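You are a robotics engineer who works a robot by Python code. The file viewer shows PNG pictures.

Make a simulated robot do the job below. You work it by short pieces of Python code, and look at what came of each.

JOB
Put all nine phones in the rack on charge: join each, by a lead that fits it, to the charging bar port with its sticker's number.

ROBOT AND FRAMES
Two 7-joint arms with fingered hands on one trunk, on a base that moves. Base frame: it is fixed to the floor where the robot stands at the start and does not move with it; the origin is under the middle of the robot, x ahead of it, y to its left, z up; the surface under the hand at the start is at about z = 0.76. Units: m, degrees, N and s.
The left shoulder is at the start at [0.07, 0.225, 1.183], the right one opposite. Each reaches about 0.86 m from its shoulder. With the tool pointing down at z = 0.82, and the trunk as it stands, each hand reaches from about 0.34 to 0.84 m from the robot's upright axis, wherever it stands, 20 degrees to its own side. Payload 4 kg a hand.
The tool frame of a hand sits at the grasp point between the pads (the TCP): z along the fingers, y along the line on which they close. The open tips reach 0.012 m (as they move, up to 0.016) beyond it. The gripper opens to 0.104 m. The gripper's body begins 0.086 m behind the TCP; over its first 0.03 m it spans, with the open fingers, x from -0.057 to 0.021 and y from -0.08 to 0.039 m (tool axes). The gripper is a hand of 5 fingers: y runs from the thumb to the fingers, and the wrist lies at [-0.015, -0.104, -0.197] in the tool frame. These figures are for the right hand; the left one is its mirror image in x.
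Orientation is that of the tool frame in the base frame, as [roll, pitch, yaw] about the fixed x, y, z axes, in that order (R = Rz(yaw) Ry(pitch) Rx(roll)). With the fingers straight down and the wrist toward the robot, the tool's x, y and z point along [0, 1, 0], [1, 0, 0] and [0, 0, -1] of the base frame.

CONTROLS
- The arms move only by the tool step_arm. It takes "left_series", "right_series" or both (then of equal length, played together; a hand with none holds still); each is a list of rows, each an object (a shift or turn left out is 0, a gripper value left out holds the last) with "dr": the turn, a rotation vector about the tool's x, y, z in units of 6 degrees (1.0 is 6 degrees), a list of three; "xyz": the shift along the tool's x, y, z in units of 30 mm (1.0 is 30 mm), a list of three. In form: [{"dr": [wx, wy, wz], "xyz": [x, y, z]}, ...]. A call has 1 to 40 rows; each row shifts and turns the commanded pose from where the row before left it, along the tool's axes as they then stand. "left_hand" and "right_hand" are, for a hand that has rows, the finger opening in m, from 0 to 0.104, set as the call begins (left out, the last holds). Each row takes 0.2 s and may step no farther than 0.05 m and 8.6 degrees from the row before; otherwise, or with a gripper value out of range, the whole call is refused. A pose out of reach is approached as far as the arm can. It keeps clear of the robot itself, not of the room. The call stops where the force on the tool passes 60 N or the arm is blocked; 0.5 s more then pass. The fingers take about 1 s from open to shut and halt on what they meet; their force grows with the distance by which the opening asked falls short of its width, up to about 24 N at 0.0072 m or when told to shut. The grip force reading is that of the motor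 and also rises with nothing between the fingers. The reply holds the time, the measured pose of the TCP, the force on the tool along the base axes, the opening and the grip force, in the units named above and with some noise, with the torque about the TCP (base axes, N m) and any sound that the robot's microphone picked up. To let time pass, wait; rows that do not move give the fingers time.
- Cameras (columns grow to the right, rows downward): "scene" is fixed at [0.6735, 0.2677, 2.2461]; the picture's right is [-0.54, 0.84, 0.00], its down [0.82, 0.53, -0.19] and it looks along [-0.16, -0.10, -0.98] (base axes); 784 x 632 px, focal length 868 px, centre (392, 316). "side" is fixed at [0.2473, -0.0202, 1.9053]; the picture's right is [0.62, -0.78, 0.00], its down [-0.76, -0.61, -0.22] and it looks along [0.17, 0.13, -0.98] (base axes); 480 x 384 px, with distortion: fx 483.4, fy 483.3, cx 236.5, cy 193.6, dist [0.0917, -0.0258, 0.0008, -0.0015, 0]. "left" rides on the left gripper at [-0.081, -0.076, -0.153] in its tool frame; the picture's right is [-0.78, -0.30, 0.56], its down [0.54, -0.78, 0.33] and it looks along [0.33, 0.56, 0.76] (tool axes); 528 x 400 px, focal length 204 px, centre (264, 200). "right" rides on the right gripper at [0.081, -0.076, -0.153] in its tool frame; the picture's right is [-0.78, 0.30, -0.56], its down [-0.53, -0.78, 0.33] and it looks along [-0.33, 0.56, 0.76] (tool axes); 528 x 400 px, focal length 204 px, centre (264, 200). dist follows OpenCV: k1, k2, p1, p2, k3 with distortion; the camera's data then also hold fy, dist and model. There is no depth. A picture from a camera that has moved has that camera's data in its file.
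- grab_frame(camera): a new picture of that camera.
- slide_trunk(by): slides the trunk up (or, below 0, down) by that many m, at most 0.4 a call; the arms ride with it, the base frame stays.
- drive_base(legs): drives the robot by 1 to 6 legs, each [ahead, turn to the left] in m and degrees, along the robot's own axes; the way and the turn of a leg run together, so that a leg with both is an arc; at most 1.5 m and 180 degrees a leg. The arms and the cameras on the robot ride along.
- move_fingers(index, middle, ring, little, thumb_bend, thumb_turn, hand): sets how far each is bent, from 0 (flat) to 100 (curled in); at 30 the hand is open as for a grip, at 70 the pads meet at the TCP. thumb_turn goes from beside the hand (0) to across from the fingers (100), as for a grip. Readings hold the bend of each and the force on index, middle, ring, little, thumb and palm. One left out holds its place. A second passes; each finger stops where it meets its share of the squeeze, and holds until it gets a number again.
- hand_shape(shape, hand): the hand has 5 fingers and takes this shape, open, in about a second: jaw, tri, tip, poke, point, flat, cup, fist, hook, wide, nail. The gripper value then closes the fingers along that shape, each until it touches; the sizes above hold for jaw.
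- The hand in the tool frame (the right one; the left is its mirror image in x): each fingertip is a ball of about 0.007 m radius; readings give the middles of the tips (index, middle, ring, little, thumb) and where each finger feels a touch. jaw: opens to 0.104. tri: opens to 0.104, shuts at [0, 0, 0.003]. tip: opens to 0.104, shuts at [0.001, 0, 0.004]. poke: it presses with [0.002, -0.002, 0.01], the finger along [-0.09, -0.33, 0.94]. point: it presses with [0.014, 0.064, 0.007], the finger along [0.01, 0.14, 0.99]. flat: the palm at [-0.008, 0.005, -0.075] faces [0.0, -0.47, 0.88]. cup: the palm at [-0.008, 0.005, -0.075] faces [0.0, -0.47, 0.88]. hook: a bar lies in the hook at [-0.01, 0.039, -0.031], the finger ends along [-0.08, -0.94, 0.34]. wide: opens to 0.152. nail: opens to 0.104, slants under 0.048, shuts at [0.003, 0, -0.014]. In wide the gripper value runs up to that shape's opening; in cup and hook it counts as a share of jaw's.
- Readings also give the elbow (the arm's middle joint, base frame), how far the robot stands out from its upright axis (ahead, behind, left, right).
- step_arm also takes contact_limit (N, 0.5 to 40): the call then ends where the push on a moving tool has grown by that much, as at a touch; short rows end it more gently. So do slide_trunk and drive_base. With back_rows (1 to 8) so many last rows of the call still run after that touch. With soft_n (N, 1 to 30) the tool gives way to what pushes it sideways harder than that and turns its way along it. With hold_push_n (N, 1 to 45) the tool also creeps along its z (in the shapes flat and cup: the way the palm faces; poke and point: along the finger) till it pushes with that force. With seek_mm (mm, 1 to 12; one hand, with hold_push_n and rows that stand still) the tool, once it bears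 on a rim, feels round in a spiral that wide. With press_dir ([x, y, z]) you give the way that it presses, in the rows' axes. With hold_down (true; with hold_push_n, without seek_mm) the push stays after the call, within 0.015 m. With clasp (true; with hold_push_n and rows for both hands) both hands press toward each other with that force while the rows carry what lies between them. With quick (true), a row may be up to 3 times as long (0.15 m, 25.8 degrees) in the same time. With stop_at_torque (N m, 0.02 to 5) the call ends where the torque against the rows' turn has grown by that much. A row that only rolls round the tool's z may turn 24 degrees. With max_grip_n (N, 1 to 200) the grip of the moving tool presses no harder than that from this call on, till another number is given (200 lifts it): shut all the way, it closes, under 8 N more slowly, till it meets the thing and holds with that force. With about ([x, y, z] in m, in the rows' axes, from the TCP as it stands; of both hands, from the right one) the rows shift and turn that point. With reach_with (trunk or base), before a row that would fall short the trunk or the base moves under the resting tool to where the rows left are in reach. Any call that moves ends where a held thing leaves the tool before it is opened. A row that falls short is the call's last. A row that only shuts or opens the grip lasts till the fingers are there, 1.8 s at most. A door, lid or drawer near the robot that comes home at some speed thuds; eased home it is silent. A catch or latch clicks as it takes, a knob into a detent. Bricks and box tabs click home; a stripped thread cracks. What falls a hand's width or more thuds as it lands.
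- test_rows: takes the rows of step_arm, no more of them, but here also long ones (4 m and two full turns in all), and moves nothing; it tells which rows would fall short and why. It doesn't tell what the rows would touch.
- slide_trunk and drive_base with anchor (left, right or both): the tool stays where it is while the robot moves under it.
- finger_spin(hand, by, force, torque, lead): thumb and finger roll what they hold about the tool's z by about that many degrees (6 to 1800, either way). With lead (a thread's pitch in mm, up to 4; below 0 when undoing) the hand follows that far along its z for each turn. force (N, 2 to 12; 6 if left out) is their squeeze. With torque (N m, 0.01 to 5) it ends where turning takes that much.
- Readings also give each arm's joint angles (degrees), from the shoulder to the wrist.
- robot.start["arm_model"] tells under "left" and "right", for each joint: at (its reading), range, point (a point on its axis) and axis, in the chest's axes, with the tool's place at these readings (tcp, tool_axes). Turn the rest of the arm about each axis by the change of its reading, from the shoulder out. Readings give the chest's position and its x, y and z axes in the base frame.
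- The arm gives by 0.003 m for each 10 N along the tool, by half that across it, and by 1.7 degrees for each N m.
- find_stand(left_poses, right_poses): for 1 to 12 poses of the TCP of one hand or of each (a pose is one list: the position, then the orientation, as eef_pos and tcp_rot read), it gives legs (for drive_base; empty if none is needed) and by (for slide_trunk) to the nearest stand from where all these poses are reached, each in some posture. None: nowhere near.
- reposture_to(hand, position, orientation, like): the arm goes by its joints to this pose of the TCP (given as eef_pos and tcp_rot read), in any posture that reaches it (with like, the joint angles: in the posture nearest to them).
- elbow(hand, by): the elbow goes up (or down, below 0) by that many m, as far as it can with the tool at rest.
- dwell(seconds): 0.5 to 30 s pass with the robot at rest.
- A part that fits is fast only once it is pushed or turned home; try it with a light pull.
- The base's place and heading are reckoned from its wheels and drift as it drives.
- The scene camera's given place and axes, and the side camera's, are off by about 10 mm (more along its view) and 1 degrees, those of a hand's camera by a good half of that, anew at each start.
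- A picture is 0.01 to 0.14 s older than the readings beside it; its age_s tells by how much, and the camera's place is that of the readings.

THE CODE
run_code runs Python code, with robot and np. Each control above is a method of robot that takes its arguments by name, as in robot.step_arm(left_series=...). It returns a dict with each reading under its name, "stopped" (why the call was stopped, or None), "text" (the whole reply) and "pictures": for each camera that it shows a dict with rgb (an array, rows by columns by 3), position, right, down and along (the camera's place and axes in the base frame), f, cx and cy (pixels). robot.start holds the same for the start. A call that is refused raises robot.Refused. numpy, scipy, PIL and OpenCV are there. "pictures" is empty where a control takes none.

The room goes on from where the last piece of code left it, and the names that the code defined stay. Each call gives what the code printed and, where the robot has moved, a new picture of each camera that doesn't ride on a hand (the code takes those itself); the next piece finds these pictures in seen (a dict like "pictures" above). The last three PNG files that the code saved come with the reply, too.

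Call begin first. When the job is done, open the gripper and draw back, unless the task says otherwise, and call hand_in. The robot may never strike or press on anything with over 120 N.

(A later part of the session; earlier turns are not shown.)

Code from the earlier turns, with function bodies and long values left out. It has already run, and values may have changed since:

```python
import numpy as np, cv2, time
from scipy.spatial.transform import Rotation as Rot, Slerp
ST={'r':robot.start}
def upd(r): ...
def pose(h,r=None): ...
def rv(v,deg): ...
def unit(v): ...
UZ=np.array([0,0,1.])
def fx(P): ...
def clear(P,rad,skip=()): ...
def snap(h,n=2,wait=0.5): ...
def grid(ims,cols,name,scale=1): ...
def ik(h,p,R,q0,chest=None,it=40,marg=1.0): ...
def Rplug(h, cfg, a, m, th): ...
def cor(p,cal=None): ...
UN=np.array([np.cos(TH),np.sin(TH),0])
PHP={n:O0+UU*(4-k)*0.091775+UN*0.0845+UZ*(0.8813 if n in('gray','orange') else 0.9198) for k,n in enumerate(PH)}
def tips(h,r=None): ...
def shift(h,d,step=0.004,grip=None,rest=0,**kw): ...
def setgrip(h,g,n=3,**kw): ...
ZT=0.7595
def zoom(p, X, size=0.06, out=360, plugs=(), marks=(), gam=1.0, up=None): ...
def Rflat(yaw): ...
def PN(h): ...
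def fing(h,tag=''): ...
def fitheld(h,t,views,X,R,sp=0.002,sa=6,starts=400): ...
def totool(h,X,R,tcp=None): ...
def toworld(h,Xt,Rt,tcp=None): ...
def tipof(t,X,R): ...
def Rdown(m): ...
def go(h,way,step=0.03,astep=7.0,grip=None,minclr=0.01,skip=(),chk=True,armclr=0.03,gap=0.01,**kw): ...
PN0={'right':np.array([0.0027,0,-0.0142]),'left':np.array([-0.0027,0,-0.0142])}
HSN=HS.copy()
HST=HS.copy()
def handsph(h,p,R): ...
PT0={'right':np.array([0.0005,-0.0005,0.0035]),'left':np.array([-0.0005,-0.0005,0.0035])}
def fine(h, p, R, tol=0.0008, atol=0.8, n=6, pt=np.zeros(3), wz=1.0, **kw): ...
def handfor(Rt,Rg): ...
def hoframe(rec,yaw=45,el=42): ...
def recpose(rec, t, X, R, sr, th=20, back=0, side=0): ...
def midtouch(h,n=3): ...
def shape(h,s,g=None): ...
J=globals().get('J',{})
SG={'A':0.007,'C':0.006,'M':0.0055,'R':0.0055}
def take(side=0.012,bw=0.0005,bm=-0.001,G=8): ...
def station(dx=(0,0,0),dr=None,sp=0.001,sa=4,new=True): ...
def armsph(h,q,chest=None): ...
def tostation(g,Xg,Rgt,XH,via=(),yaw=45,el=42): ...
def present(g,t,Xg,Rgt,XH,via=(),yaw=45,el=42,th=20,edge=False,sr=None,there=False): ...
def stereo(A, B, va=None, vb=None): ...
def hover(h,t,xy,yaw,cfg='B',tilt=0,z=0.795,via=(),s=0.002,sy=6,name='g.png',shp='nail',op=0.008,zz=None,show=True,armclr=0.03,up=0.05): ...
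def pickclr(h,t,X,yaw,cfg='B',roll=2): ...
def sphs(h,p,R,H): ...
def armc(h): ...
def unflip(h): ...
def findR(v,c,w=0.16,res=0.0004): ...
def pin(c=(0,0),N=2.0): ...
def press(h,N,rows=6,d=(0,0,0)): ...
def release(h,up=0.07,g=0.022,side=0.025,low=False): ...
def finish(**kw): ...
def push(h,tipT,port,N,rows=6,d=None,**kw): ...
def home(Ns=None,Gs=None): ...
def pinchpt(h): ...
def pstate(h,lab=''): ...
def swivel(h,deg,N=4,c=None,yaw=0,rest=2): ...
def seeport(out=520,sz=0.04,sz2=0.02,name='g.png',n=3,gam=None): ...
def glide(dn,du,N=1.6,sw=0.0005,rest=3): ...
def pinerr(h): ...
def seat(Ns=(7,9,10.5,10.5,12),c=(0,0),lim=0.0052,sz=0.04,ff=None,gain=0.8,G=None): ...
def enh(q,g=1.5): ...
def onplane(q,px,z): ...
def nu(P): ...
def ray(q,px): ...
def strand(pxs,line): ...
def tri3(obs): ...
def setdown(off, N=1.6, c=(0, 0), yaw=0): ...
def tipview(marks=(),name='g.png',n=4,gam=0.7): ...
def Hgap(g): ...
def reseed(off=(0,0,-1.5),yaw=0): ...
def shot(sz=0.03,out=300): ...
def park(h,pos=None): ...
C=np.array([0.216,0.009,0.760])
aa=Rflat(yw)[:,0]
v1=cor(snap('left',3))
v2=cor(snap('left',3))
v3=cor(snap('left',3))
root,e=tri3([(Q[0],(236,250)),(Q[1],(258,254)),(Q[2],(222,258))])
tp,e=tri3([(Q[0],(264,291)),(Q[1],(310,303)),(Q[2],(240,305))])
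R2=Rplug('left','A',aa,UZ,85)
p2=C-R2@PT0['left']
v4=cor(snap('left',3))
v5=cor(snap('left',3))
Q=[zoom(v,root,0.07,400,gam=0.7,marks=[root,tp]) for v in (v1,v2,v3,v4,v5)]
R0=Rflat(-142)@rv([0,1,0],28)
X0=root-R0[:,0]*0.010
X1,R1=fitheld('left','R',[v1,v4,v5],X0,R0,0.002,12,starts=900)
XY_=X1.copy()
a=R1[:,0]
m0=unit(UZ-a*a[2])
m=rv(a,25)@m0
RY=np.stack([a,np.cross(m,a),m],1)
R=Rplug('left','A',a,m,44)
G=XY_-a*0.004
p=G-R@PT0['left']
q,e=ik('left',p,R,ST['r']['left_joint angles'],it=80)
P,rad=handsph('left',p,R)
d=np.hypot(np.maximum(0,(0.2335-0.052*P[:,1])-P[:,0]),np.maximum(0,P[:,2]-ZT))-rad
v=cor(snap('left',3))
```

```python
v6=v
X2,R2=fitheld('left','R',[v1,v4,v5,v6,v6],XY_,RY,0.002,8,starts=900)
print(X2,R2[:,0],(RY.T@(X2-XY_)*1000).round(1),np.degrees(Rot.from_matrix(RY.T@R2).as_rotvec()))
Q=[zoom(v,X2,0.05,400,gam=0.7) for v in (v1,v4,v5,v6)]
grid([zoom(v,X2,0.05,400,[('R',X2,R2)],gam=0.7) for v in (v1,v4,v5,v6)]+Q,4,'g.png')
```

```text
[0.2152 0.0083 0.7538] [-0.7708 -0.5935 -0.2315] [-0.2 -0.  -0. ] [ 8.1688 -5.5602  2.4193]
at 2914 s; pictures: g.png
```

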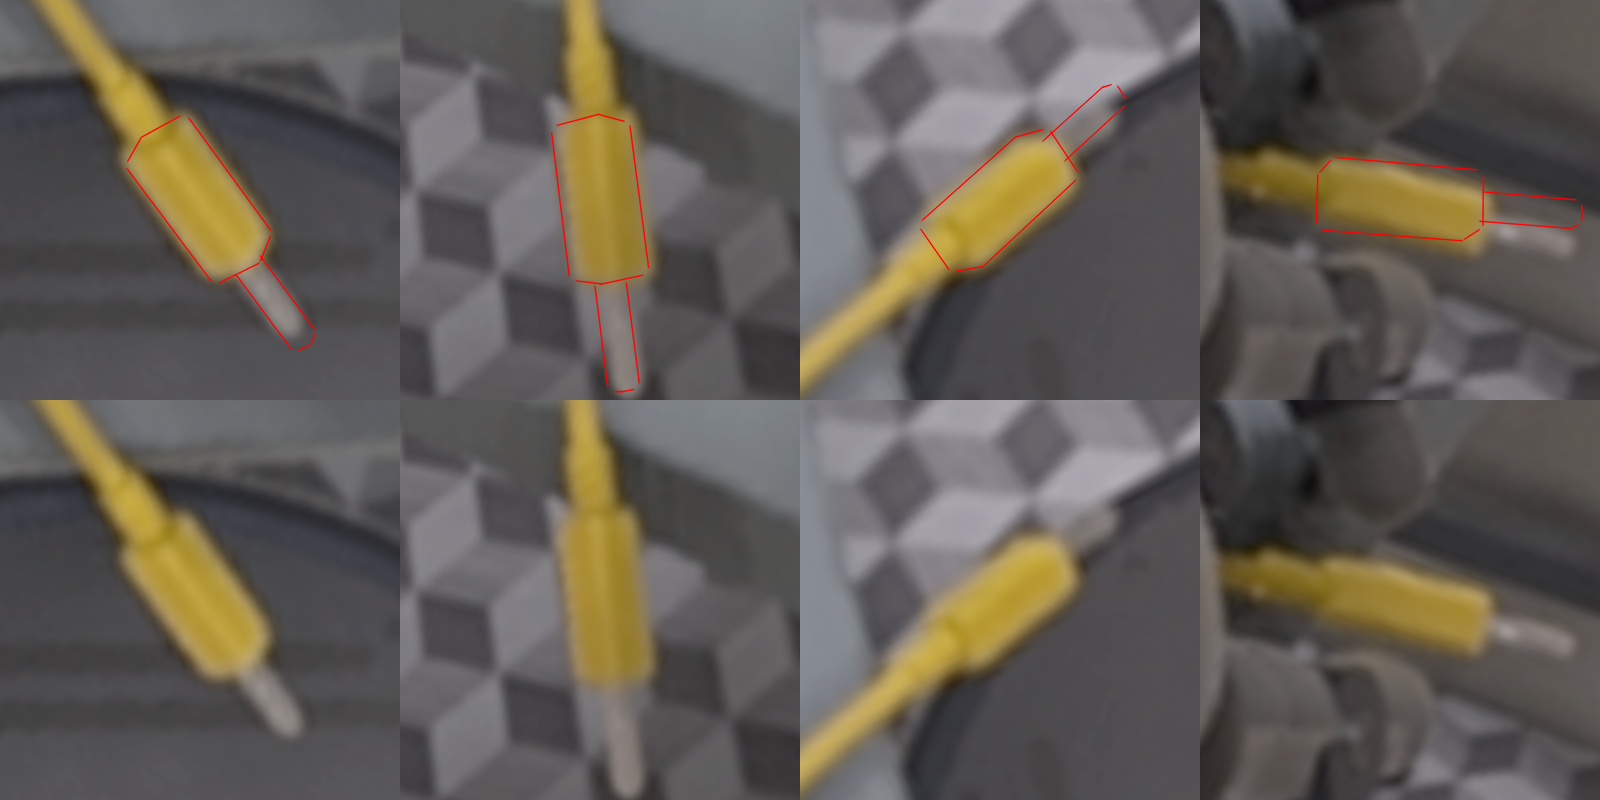

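```python
pts={'rear':[(156,136),(199,114),(146,240),(122,190)],'root':[(247,266),(217,283),(258,152),(284,226)],'tip':[(294,334),(228,392),(312,115),(372,245)]}
T3={}
for k,px in pts.items():
    T3[k],e=tri3(list(zip(Q,px))); print(k,T3[k],e)
Xc=(T3['rear']+T3['root'])/2; a2=unit(T3['tip']-T3['rear']); print(Xc,a2,np.linalg.norm(T3['rear']-T3['root']),np.linalg.norm(T3['tip']-T3['root']))
print('vs old',(RY.T@(Xc-XY_)*1000).round(1), 'pinch mid',(RY.T@(tips('left')[[0,4]].mean(0)-Xc)*1000).round(1))
```

```text
rear [0.2232 0.0137 0.7568] [np.float64(0.3), np.float64(0.9), np.float64(0.4), np.float64(0.5)]
root [0.2068 0.0017 0.749 ] [np.float64(0.1), np.float64(1.4), np.float64(0.8), np.float64(1.0)]
tip [ 0.1975 -0.0054  0.7429] [np.float64(0.2), np.float64(0.9), np.float64(0.3), np.float64(0.5)]
[0.215  0.0077 0.7529] [-0.7357 -0.5489 -0.3967] 0.021805384216981753 0.013213618563238671
vs old [ 0.6 -0.  -0.8] pinch mid [-4.   0.3  0.5]
at 2914 s; pictures: none, as the robot has not moved
```

```python
a=a2; m=unit(RY[:,2]-a*(a@RY[:,2])); RY=np.stack([a,np.cross(m,a),m],1); XY_=Xc.copy()
G=XY_-a*0.0042-m*0.0003; R=pose('left')[1]
print(fine('left',G,R,0.0006,1.2,pt=PT0['left'],n=3,contact_limit=2.5))
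r=setgrip('left',GV['R'],6,max_grip_n=8); fing('left','shut')
LXt,LRt=totool('left',XY_,RY)
v=cor(snap('left',2,0)); ims=[zoom(v,XY_,0.06,400,[('R',XY_,RY)],gam=0.7)]
if min(r['left_finger forces'][0],r['left_finger forces'][4])>3:
    shift('left',[0.005,0.004,0.03],0.008); fing('left','up'); X0,R0=toworld('left',LXt,LRt)
    v=cor(snap('left',2,0)); ims+=[zoom(v,X0,0.06,400,[('R',X0,R0)],gam=0.7),zoom(v,X0,0.06,400,gam=0.7)]
grid(ims,3,'g.png')
# dry run of the reverse hand-over
def revposes(XH,yaw,el,th=-46,sr=0.0145):
    RH=hoframe('left',yaw,el); XH=np.array(XH,float); Rg=Rplug('right','B',RH[:,0],RH[:,2],90)
    return {'right':(XH+RH[:,0]*(0.01-SG['R'])-Rg@PN0['right'],Rg),'left':recpose('left','R',XH,RH,sr,th)}
for yaw in (0,15,30,45):
    P=revposes((0.45,0.08,0.96),yaw,42); out=[]
    for h,(p,R) in P.items():
        q,e=ik(h,p,R,ST['r'][h+'_joint angles'],it=120); print(yaw,h,q.round(),round(e,4),clear(*handsph(h,p,R)),clear(*armsph(h,q)))
    A=sphs('right',*P['right'],HSN); B=sphs('left',*P['left'],HST); D=np.linalg.norm(A[0][:,None]-B[0][None],axis=2)-A[1][:,None]-B[1][None]; print('  gap',np.sort(D.ravel())[:6].round(4),D[2:,2:].min().round(4))
```

```text
1.4
shut t 2917.7 gap 0.0067 ff [5.5, 0.0, 0.0, 0.1, 5.5, 0.0] F [0.5, 0.2, 0.3] tips [-0.0016, 0.0074, 0.0032] [0.0004, -0.0078, 0.0021] touch [[-0.001, 0.0034, 0.0034], None, None, None, [0.0005, -0.005, 0.0016]] pos [0.2187, 0.0114, 0.7582] stop None []
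up t 2918.8 gap 0.0067 ff [5.6, 0.0, 0.0, 0.0, 5.5, 0.1] F [-0.6, -1.3, 0.5] tips [-0.0016, 0.0074, 0.0032] [0.0004, -0.0078, 0.0021] touch [[-0.001, 0.003, 0.0029], None, None, None, [0.0004, -0.005, 0.0012]] pos [0.2243, 0.0152, 0.7869] stop None []
0 right [ -0. -10. -25. 117.   8. -70.  37.] 0.0 (0.1191, 'port5', 0) (0.1729, 'table', 2)
0 left [ -12.   30.  -14.  116.  115.  -30. -116.] 0.0 (0.1291, 'port5', 1) (0.1821, 'table', 6)
  gap [0.0061 0.0101 0.011  0.012  0.0145 0.0145] 0.0061
15 right [  6.  -8. -21. 112.  25. -76.  23.] 0.0002 (0.1168, 'port6', 8) (0.1544, 'table', 2)
15 left [-11.  39. -31. 122.  57.   5. -60.] 0.0002 (0.1317, 'port5', 1) (0.1857, 'table', 11)
  gap [0.0061 0.0101 0.011  0.012  0.0145 0.0145] 0.0061
30 right [ 13.  -7. -18. 104.  38. -82.  11.] 0.0001 (0.1104, 'port5', 8) (0.1444, 'table', 2)
30 left [-24.  13. -19. 125.  24.  -4. -49.] 0.0 (0.1341, 'port5', 1) (0.1822, 'table', 8)
  gap [0.0061 0.0101 0.011  0.012  0.0145 0.0145] 0.0061
45 right [ 20.  -6. -17.  95.  49. -89.  -0.] 0.0001 (0.1024, 'port5', 8) (0.148, 'table', 2)
45 left [-31.  -8. -17. 124.  -0.  -1. -44.] 0.0 (0.1361, 'port5', 1) (0.1851, 'table', 10)
  gap [0.0061 0.0101 0.011  0.012  0.0145 0.0145] 0.0061
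at 2919 s; pictures: scene, side, g.png
```

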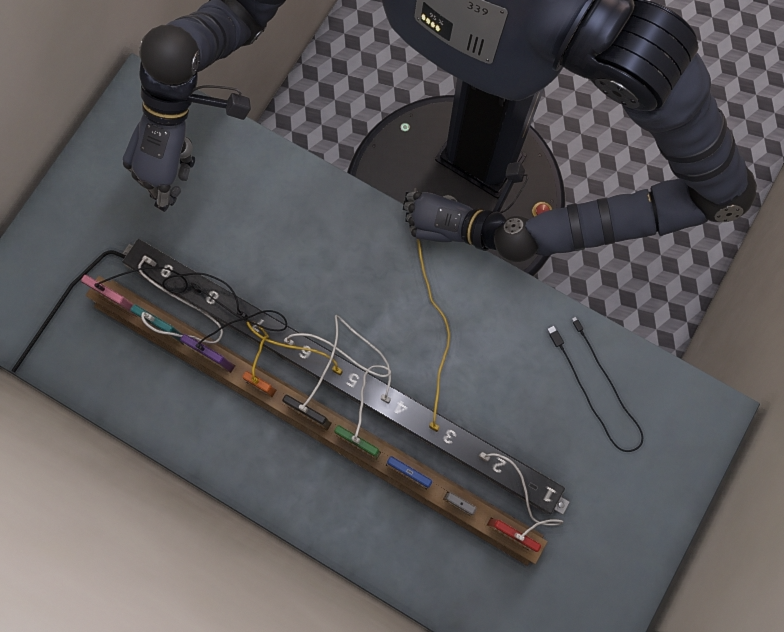

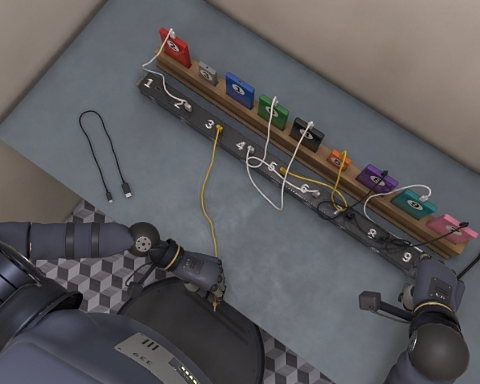

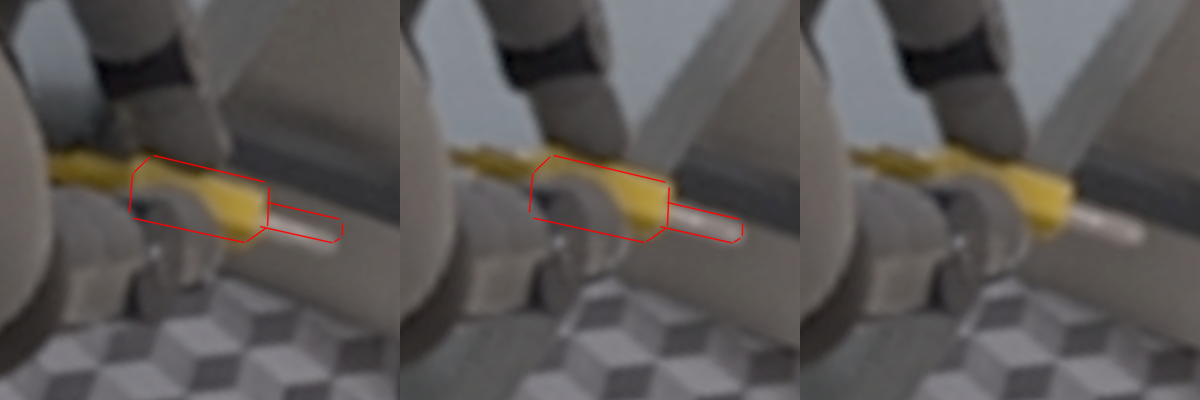

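```python
X0,R0=toworld('left',LXt,LRt)
# relabel the plug frame so that its z is the left's pinch line (index side)
LRt2=max([LRt@rv([1,0,0],s*90) for s in(1,-1)],key=lambda Q:Q[1,2]); print(LRt2.round(2))
XH=np.array([0.45,0.08,0.95]); RH=hoframe('left',5,32)
Rl=RH@LRt2.T; pl=XH-Rl@LXt
q,e=ik('left',pl,Rl,ST['r']['left_joint angles'],it=120); print(q.round(),e)
p,R=pose('left')
r=go('left',[(p+[0.05,0.02,0.06],R),(pl+[-0.05,0,-0.03],Rl),(pl,Rl)],step=0.015,astep=5,minclr=0.003); fing('left','there'); print(r['left_joint angles'])
X0,R0=toworld('left',LXt,LRt2)
Rg=Rplug('right','B',R0[:,0],R0[:,2],90); Gp=X0+R0[:,0]*(0.01-SG['R'])
shape('right','nail',0.02)
go('right',[(Gp+R0[:,0]*0.05+R0[:,2]*0.08+[0,-0.05,0]-Rg@PN0['right'],Rg),(Gp+R0[:,0]*0.025+R0[:,2]*0.02-Rg@PN0['right'],Rg)],step=0.025,gap=0.0)
vl=cor(snap('left',2)); vr=cor(snap('right',2,0)); X0,R0=toworld('left',LXt,LRt2)
X1,R1=fitheld('left','R',[vl,vr],X0,R0,0.001,5,starts=400)
print((R0.T@(X1-X0)*1000).round(1),np.degrees(Rot.from_matrix(R0.T@R1).as_rotvec()).round(1))
grid([zoom(v,X0,0.07,450,[('R',X1,R1)],gam=0.7) for v in (vl,vr)]+[zoom(v,X0,0.07,450,gam=0.7) for v in (vl,vr)],2,'g.png')
```

```text
[[-0.65  0.75 -0.04]
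 [-0.05  0.    1.  ]
 [ 0.75  0.66  0.03]]
[ -15.   18.   -8.  109.  125.  -41. -123.] 6.517700219734607e-05
there t 2923.9 gap 0.0074 ff [5.6, 0.0, 0.1, 0.0, 5.7, 0.0] F [0.1, -0.3, 0.1] tips [-0.0016, 0.0074, 0.0032] [0.0004, -0.0078, 0.0021] touch [[-0.0006, 0.0027, 0.0028], None, None, None, [0.0001, -0.0052, 0.002]] pos [0.4462, 0.0871, 0.955] stop None []
[-15.3, 16.7, -6.0, 108.4, 123.5, -43.1, -122.5]
[ 0.2  0.2 -1.3] [-0.   1.6  0.7]
at 2928 s; pictures: scene, side, g.png
```

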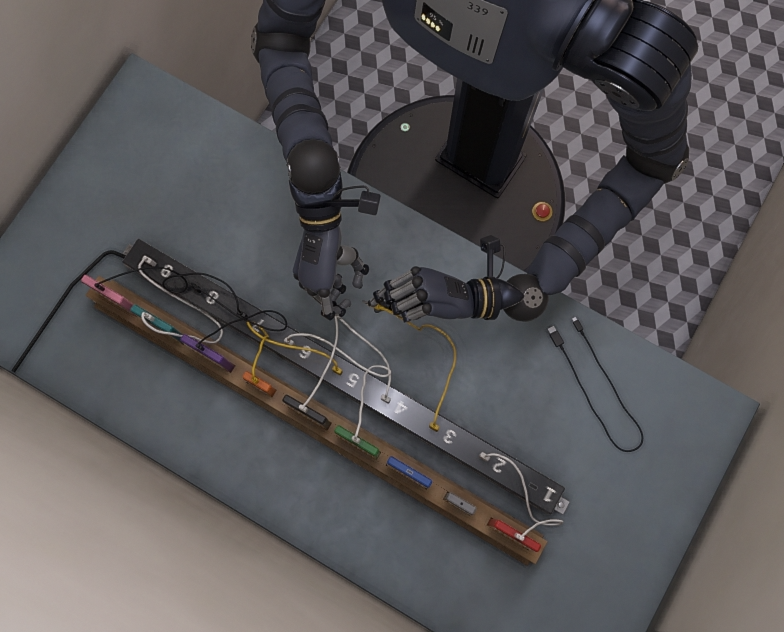

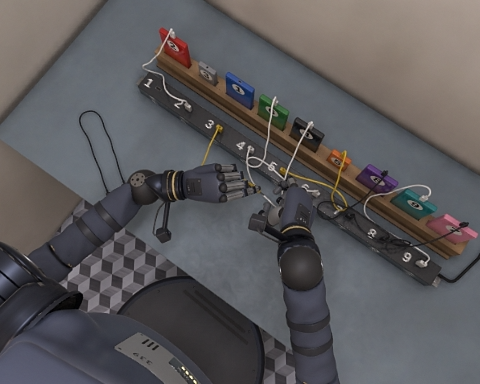

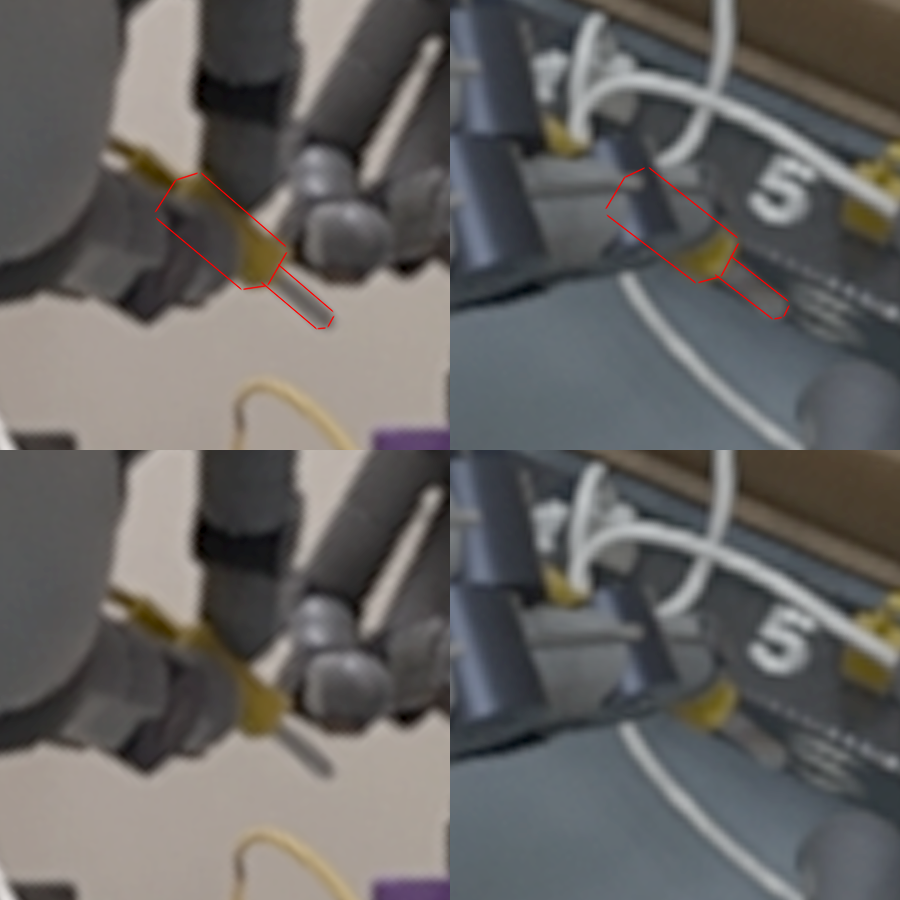

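```python
a,w,m=R1.T; Rg=Rplug('right','B',a,m,90); Xr=X1.copy(); Rr_=R1.copy()
Gp=X1+a*(0.01-0.005)+m*0.0035; P=PN0['right']
go('right',[(Gp+a*0.018+m*0.003-Rg@P,Rg)],step=0.008,gap=None,armclr=None,grip=0.017)
fine('right',Gp+a*0.014,Rg,0.0008,1.2,pt=P,n=4)
r=go('right',[(Gp+a*0.001-Rg@P,Rg)],step=0.004,gap=None,armclr=None,contact_limit=2.5)
print(fine('right',Gp,Rg,0.0007,1.2,pt=P,n=4,contact_limit=2.5)); fing('right'); fing('left')
print((Rr_.T@(tips('right')[[0,4]]-Xr).T*1000).T.round(1),(Rr_.T@(tips('left')[[0,4]]-Xr).T*1000).T.round(1))
vl=cor(snap('left',2,0)); vr=cor(snap('right',2,0))
grid([zoom(v,Xr,0.06,450,[('R',Xr,Rr_)],gam=0.7) for v in (vl,vr)]+[zoom(v,Xr,0.06,450,gam=0.7) for v in (vl,vr)],2,'g.png')
```

```text
1.8
 t 2935.0 gap 0.0174 ff [0.0, 0.0, 0.1, 0.1, 0.1, 0.0] F [-0.3, 0.1, 0.5] tips [0.003, 0.0157, -0.0137] [0.0035, -0.0159, -0.0151] touch None pos [0.4491, 0.0803, 0.9373] stop None []
 t 2935.0 gap 0.006 ff [5.2, 0.1, 0.0, 0.1, 5.3, 0.0] F [0.7, -0.2, -0.3] tips [-0.001, 0.0078, 0.0032] [-0.0005, -0.0084, 0.0012] touch [[-0.001, 0.0026, 0.0033], None, None, None, [0.0004, -0.0046, 0.0024]] pos [0.4458, 0.0872, 0.955] stop None []
[[  5.7  15.2   4.4]
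 [  5.1 -16.4   5.9]] [[-4.7 -1.6  9.6]
 [-5.3 -2.6 -6.7]]
at 2935 s; pictures: scene, side, g.png
```

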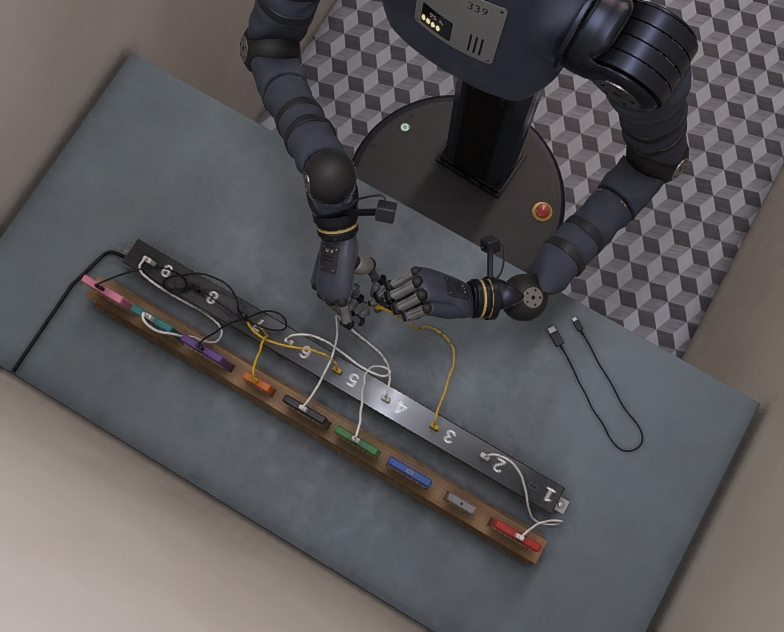

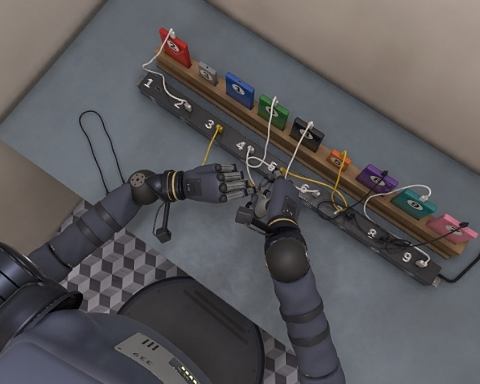

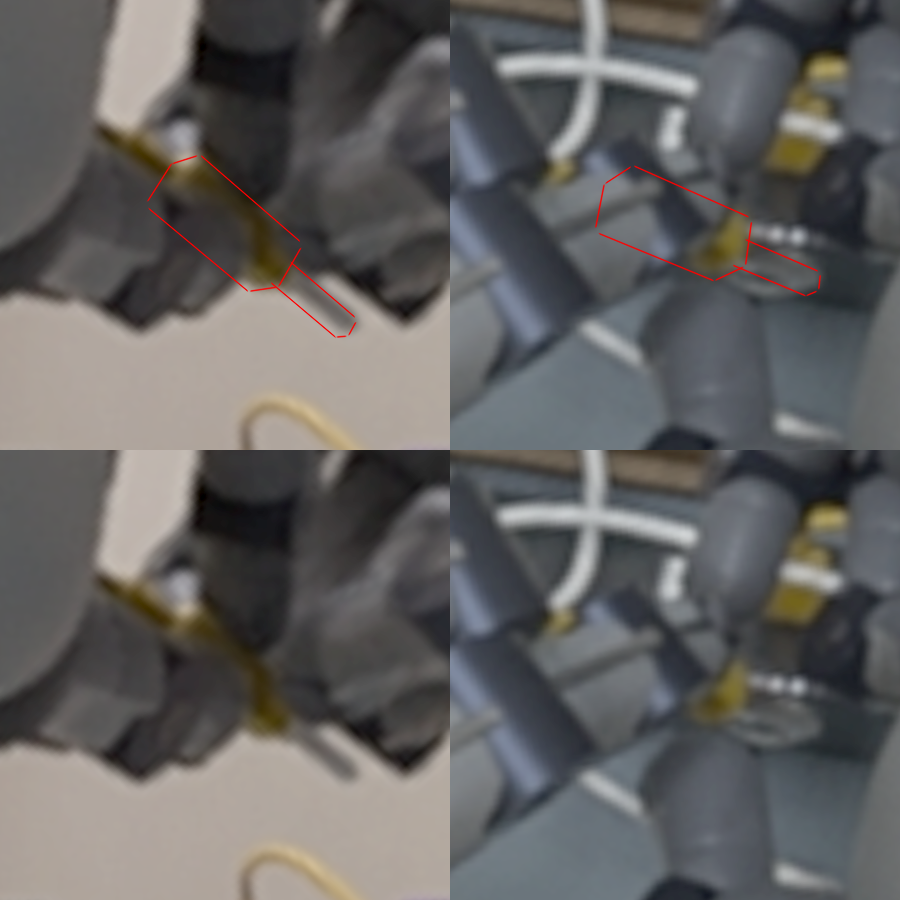

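```python
shift('right',-m*0.002-a*0.0003,0.002,contact_limit=2.5)
print((Rr_.T@(tips('right')[[0,4]]-Xr).T*1000).T.round(1))
r=setgrip('right',0.0,6,max_grip_n=9); fing('right','shut'); fing('left')
print((Rr_.T@(tips('right')[[0,4]]-Xr).T*1000).T.round(1),(Rr_.T@(tips('left')[[0,4]]-Xr).T*1000).T.round(1))
vl=cor(snap('left',2,0)); vr=cor(snap('right',2,0))
grid([zoom(v,Xr,0.06,450,[('R',Xr,Rr_)],gam=0.7) for v in (vl,vr)],2,'g.png')
```

```text
[[  4.6  15.4   1.6]
 [  3.9 -16.2   3.1]]
shut t 2938.2 gap 0.004 ff [7.6, 0.0, 0.0, 0.0, 5.7, 0.0] F [1.7, -0.3, 0.4] tips [0.0039, 0.0091, -0.0138] [0.0029, -0.0096, -0.0164] touch [[0.0042, 0.003, -0.014], None, None, None, [0.0012, -0.0047, -0.0153]] pos [0.4488, 0.0824, 0.9352] stop None []
 t 2938.2 gap 0.0005 ff [0.8, 0.1, 0.1, 0.0, 2.1, 0.0] F [-1.0, 1.0, 0.1] tips [-0.001, 0.0078, 0.0053] [0.0002, -0.0088, 0.0026] touch [[-0.0013, 0.0028, 0.0051], None, None, None, [-0.0012, -0.0058, 0.0068]] pos [0.4447, 0.0875, 0.9555] stop None []
[[  4.2   8.5   1.6]
 [  5.1 -10.2   4.2]] [[-3.7 -1.3  9.9]
 [-5.2 -2.2 -6.9]]
at 2938 s; pictures: scene, side, g.png
```

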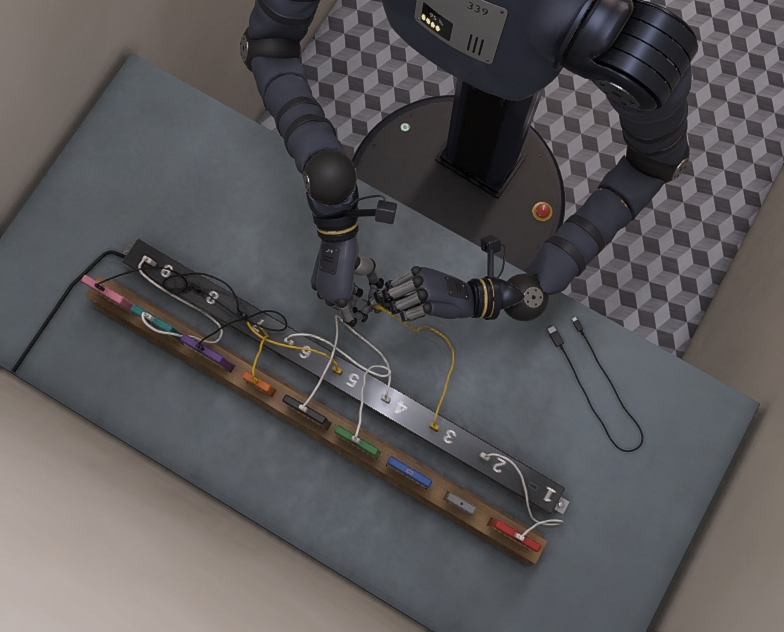

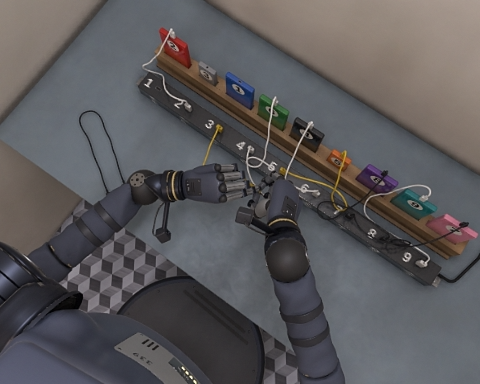

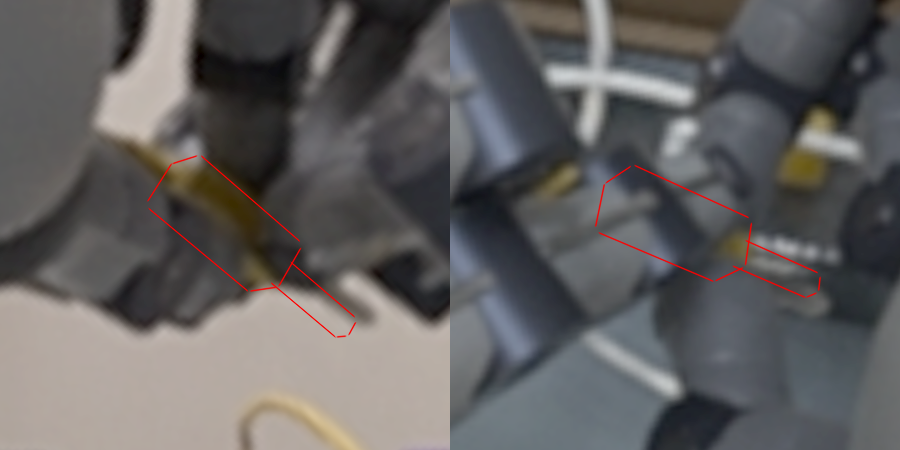

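```python
setgrip('left',0.024,4); fing('right'); p,R=pose('left')
go('left',[(p-R[:,2]*0.03-a*0.005,R),(p-R[:,2]*0.06-R[:,0]*0.02,R)],step=0.012,gap=None,armclr=None)
fing('right')
J.update(g='right',rec='left',t='R',th=10,sr=0.0145,edge=False)
J['Xg'],J['Rgt']=totool('right',Xr+m*0.0012,Rr_); J['Xg'][1]=PN('right')[1]
station(sp=0.0015,sa=6)
```

```text
t 2940.3 gap 0.0043 ff [7.1, 0.0, 0.0, 0.0, 7.0, 0.0] F [0.3, 0.2, -0.1] tips [0.0038, 0.0075, -0.0144] [0.0021, -0.0107, -0.0158] touch [[0.0035, 0.0023, -0.0138], None, None, None, [0.0029, -0.0048, -0.0149]] pos [0.4485, 0.0826, 0.9352] stop None []
 t 2942.0 gap 0.0043 ff [7.2, 0.0, 0.0, 0.0, 7.0, 0.1] F [-0.4, 0.5, -0.2] tips [0.0038, 0.0075, -0.0144] [0.0021, -0.0107, -0.0158] touch [[0.0043, 0.0032, -0.0149], None, None, None, [0.0033, -0.0053, -0.0147]] pos [0.4473, 0.0819, 0.9348] stop None []
 t 2942.5 gap 0.0043 ff [7.1, 0.0, 0.0, 0.0, 7.0, 0.0] F [0.2, -0.5, 0.3] tips [0.0038, 0.0075, -0.0144] [0.0021, -0.0107, -0.0158] touch [[0.0039, 0.0034, -0.0145], None, None, None, [0.0035, -0.0051, -0.0145]] pos [0.4474, 0.0819, 0.9348] stop None []
fit shift [-0.3  1.1  0. ] [-0.8 -5.4  0.4] receiver sees it off by [ 0.3 -0.1 -0.1]
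at 2942 s; pictures: scene, side, g.png
```

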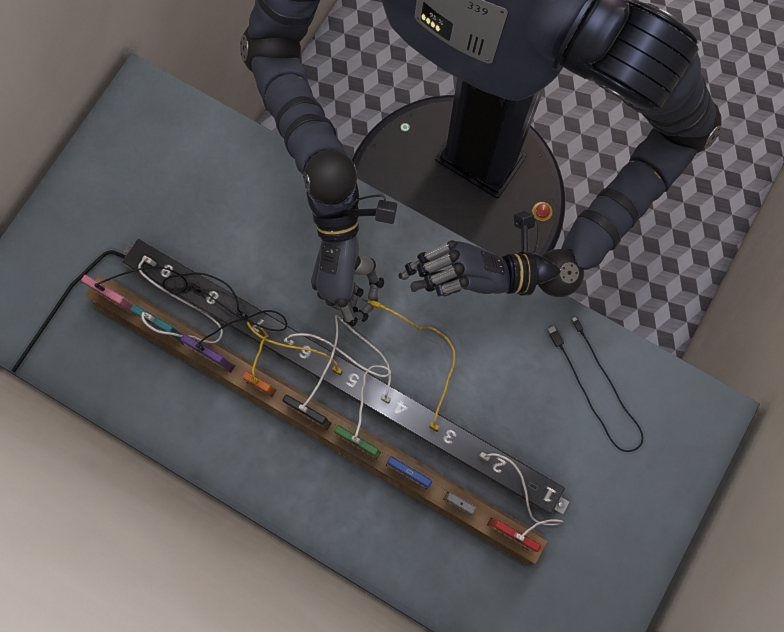

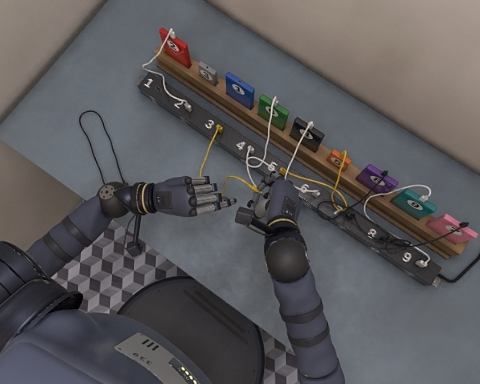

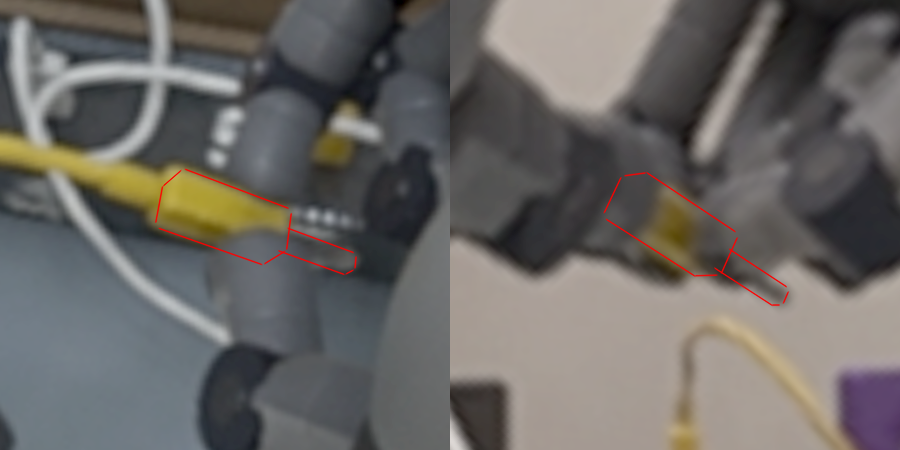

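```python
J['Xg'],J['Rgt']=totool('right',J['Xa'],J['R'])
XH=np.array([0.45,0.08,0.96]); RH=hoframe('left',40,42)
p,R=pose('left'); p1,R1_=recpose('left','R',XH,RH,0.0145,10,0.11,0.07)
go('left',[(p+[-0.01,0.02,0.09],R),(p1+UZ*0.03,R1_)],step=0.025,gap=0.005)
print(ST['r']['left_joint angles'])
present('right','R',J['Xg'],J['Rgt'],XH,yaw=40,el=42,th=10,sr=0.0145,there=True)
```

```text
[-8.5, 61.2, -2.4, 120.3, 133.2, -31.7, -66.7]
 t 2946.9 gap 0.0043 ff [7.1, 0.1, 0.1, 0.0, 7.0, 0.0] F [-0.2, -0.2, -0.1] tips [0.0038, 0.0075, -0.0144] [0.0021, -0.0107, -0.0158] touch [[0.0042, 0.0024, -0.0141], None, None, None, [0.0034, -0.0047, -0.0148]] pos [0.4471, 0.0847, 0.9464] stop None []
fit shift [ 0.5 -1.4 -0.2] [ 0.4  3.2 -1.3] receiver sees it off by [-0.1  0.4  0.3]
at 2947 s; pictures: scene, side, g.png
```

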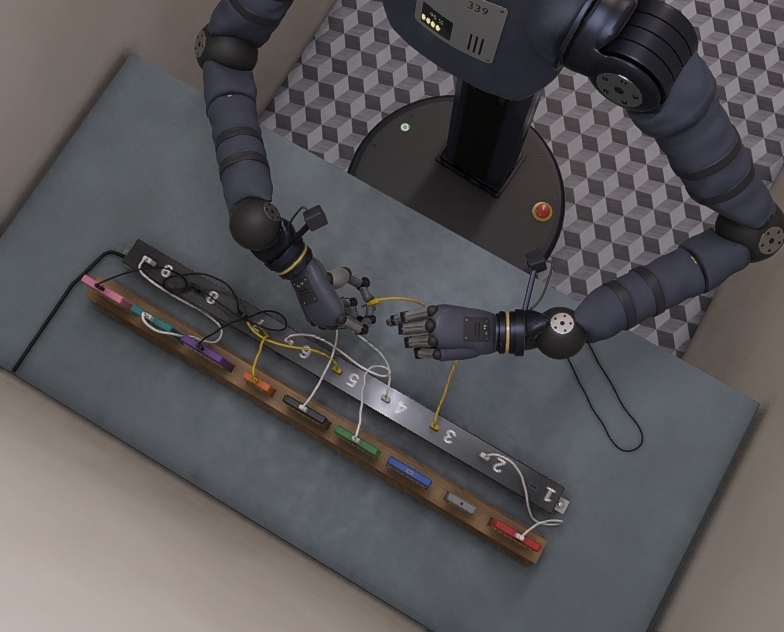

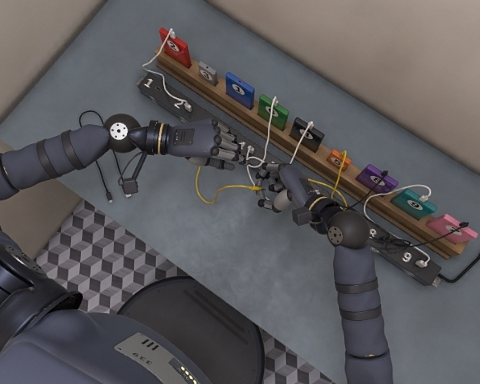

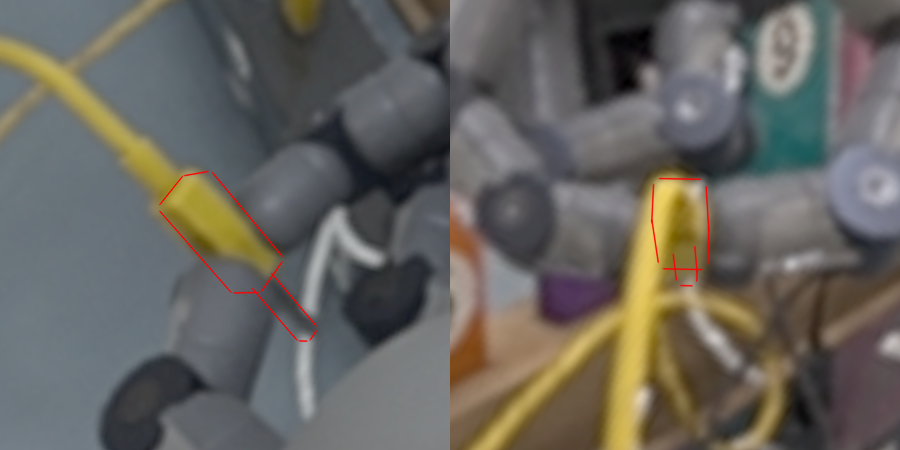

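```python
J['X']=J['X']+J['R'][:,1]*0.0005
take(bm=-0.0003,bw=0)
```

```text
receiver off (a,w,m) [-1.2 -0.9 -0.6] [0.0, 0.1, 0.1, 0.0, 0.1, 0.0]
shut t 2955.0 gap 0.004 ff [2.2, 0.0, 0.0, 0.0, 2.1, 0.0] F [0.2, -0.6, 0.2] tips [-0.0006, 0.009, 0.0038] [-0.0005, -0.012, 0.003] touch [[-0.0005, 0.0017, 0.0048], None, None, None, [0.0001, -0.006, 0.0032]] pos [0.4447, 0.0859, 0.9681] stop None []
Traceback (most recent call last):
  File "code360", line 2, in <module>
    take(bm=-0.0003,bw=0)
    ~~~~^^^^^^^^^^^^^^^^^
RuntimeError: receiver has no grip
at 2955 s; pictures: scene, side, g.png
```

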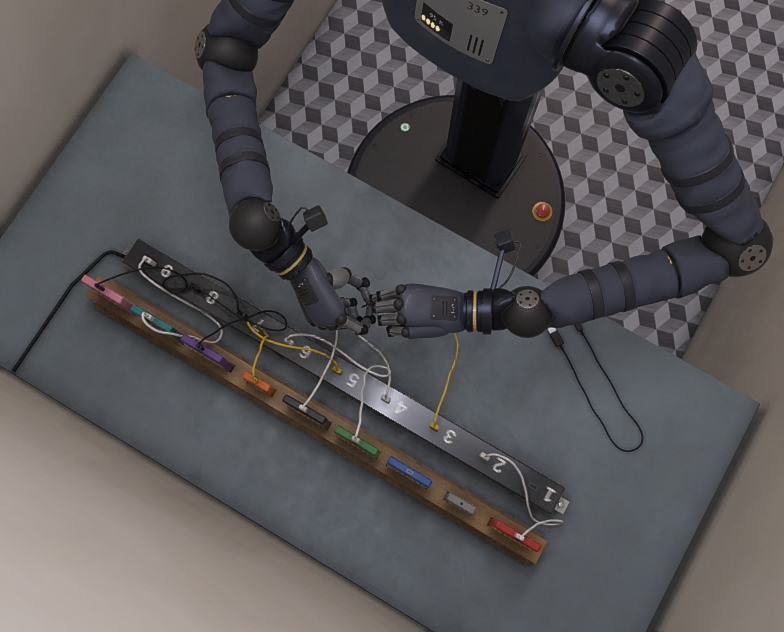

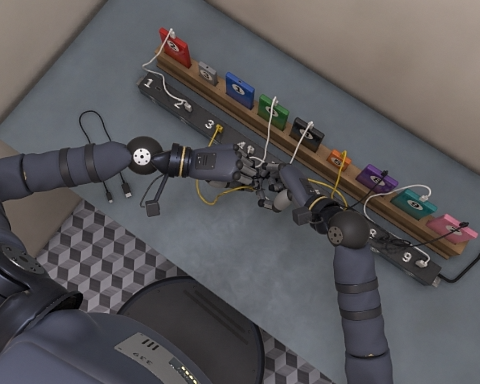

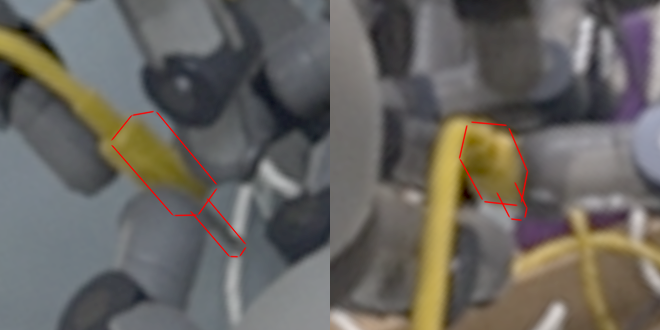

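```python
upd(robot.dwell(seconds=0.5)); fing('left'); fing('right')
r=setgrip('left',0.002,5,max_grip_n=8); fing('left','shut'); fing('right')
X1,R1=J['X'],J['R']; print((R1.T@(tips('right')[[0,4]]-X1).T*1000).T.round(1),(R1.T@(tips('left')[[0,4]]-X1).T*1000).T.round(1))
grid([zoom(cor(snap(c,2,0)),X1,0.06,450,[('R',X1,R1)],gam=0.7) for c in ('right','left')],2,'g.png')
```

```text
t 2955.5 gap 0.0029 ff [1.6, 0.0, 0.0, 0.0, 1.6, 0.1] F [-0.3, 0.2, 1.0] tips [-0.0006, 0.009, 0.0038] [-0.0005, -0.012, 0.0034] touch [[-0.0013, 0.0019, 0.0044], None, None, None, [0.0001, -0.0061, 0.0027]] pos [0.4447, 0.086, 0.9681] stop None []
 t 2955.5 gap 0.0036 ff [7.3, 0.0, 0.1, 0.0, 6.7, 0.1] F [1.2, -0.6, -0.5] tips [0.0038, 0.0075, -0.0144] [0.0023, -0.0112, -0.016] touch [[0.0025, 0.0024, -0.0144], None, None, None, [0.0024, -0.005, -0.0151]] pos [0.4481, 0.0843, 0.9467] stop None []
shut t 2956.9 gap 0.0007 ff [8.6, 0.0, 0.1, 0.1, 8.2, 0.0] F [-0.2, -0.2, 0.9] tips [-0.0013, 0.0058, 0.0043] [0.0001, -0.0109, 0.0034] touch [[-0.0023, 0.0023, 0.0033], None, None, None, [0.0001, -0.0063, 0.0031]] pos [0.4448, 0.086, 0.9681] stop None []
 t 2956.9 gap 0.0035 ff [7.1, 0.0, 0.0, 0.1, 6.8, 0.1] F [-0.7, -0.7, -0.7] tips [0.0038, 0.0075, -0.0144] [0.0024, -0.0109, -0.0153] touch [[0.0033, 0.0022, -0.0134], None, None, None, [0.0027, -0.0055, -0.0149]] pos [0.4479, 0.0844, 0.9466] stop None []
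[[ 4.9  9.   1.3]
 [ 6.6 -9.4  2. ]] [[ -5.2  -1.8   5.4]
 [ -5.9  -0.4 -11.3]]
at 2957 s; pictures: scene, side, g.png
```

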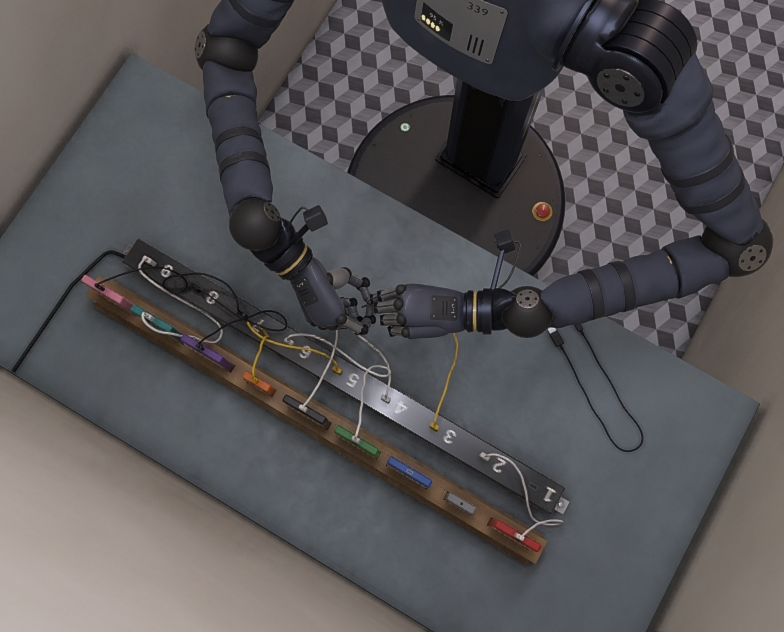

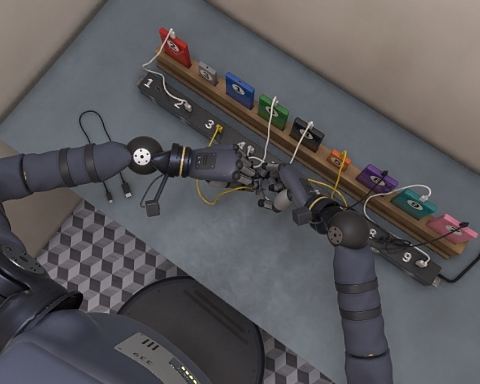

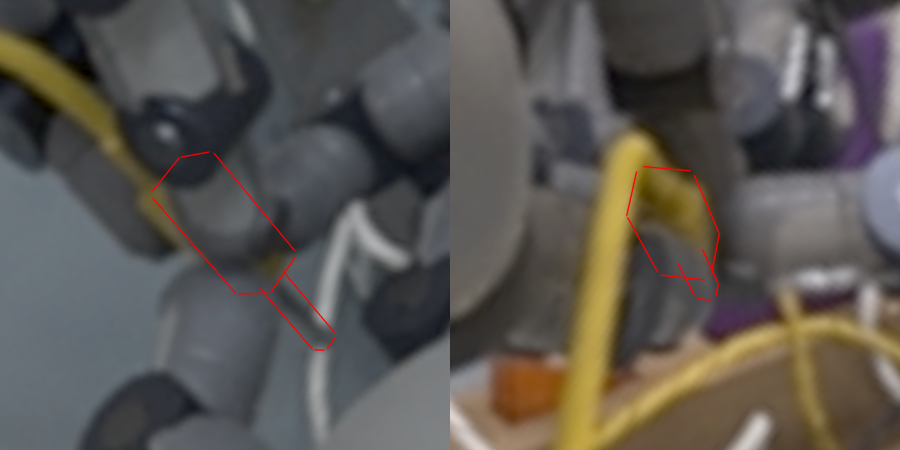

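```python
def handoff():
    g,rec,t,X1,R1=[J[k] for k in ('g','rec','t','X','R')]; gm=0.5 if t=='M' else 0.6
    Xt,Rt=totool(rec,X1,R1)
    r=setgrip(g,0.036,4); p,R=pose(g); s=1 if g=='left' else -1
    go(g,[(p+R1[:,0]*0.03-R[:,2]*0.02,R),(p+R1[:,0]*0.02-R[:,2]*0.06+[0,s*0.06,0],R)],gap=None,step=0.015,minclr=0.003)
    mt=midtouch(rec,2); Xt=Xt+Rt[:,2]*(Rt[:,2]@(mt-Xt)); J.update(Xt=Xt,Rt=Rt); fing(rec)
    X0,R0=toworld(rec,Xt,Rt); grid([zoom(cor(snap(c,2,0)),X0,0.06,450,[(t,X0,R0)],gam=gm) for c in (g,rec)],2,'g0.png')
    print('centre-pinch (a,w,m)',(Rt.T@(Xt-PN(rec))*1000).round(1))
handoff()
RI=handfor(J['Rt'],Rdown(UN*np.sign(J['Rt'][1,2]))); tipT=tipof('R',J['Xt'],J['Rt'])
for dz in (0.005,-0.014):
    p=PHP['gray']+UZ*dz-RI@tipT; print(dz,clear(*handsph('left',p,RI),('gray',)))
q,e=ik('left',p,RI,ST['r']['left_joint angles'],it=120); print(q.round(),e,clear(*armsph('left',q)))
```

```text
t 2962.5 touch-ball idx [ 0.2 -3.6 -0.4] th [-0.1  5.2  0.4] centres apart 17.0 mid touch [-0.1 -1.8  3.6] N 8.4
 t 2962.5 gap 0.0007 ff [8.3, 0.1, 0.1, 0.0, 8.3, 0.1] F [-0.4, -0.1, -0.6] tips [-0.0013, 0.0058, 0.0043] [0.0009, -0.011, 0.0029] touch [[-0.001, 0.0022, 0.0038], None, None, None, [0.0009, -0.006, 0.0038]] pos [0.4449, 0.0859, 0.968] stop None []
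centre-pinch (a,w,m) [5.7 0.7 0.8]
0.005 (0.0196, 'plugred', 8)
-0.014 (0.0149, 'red', 8)
[  98.   49. -146.   75.  163.   -4.  -29.] 0.04109688488292258 (0.1007, 'plugred', 11)
at 2963 s; pictures: scene, side, g0.png
```

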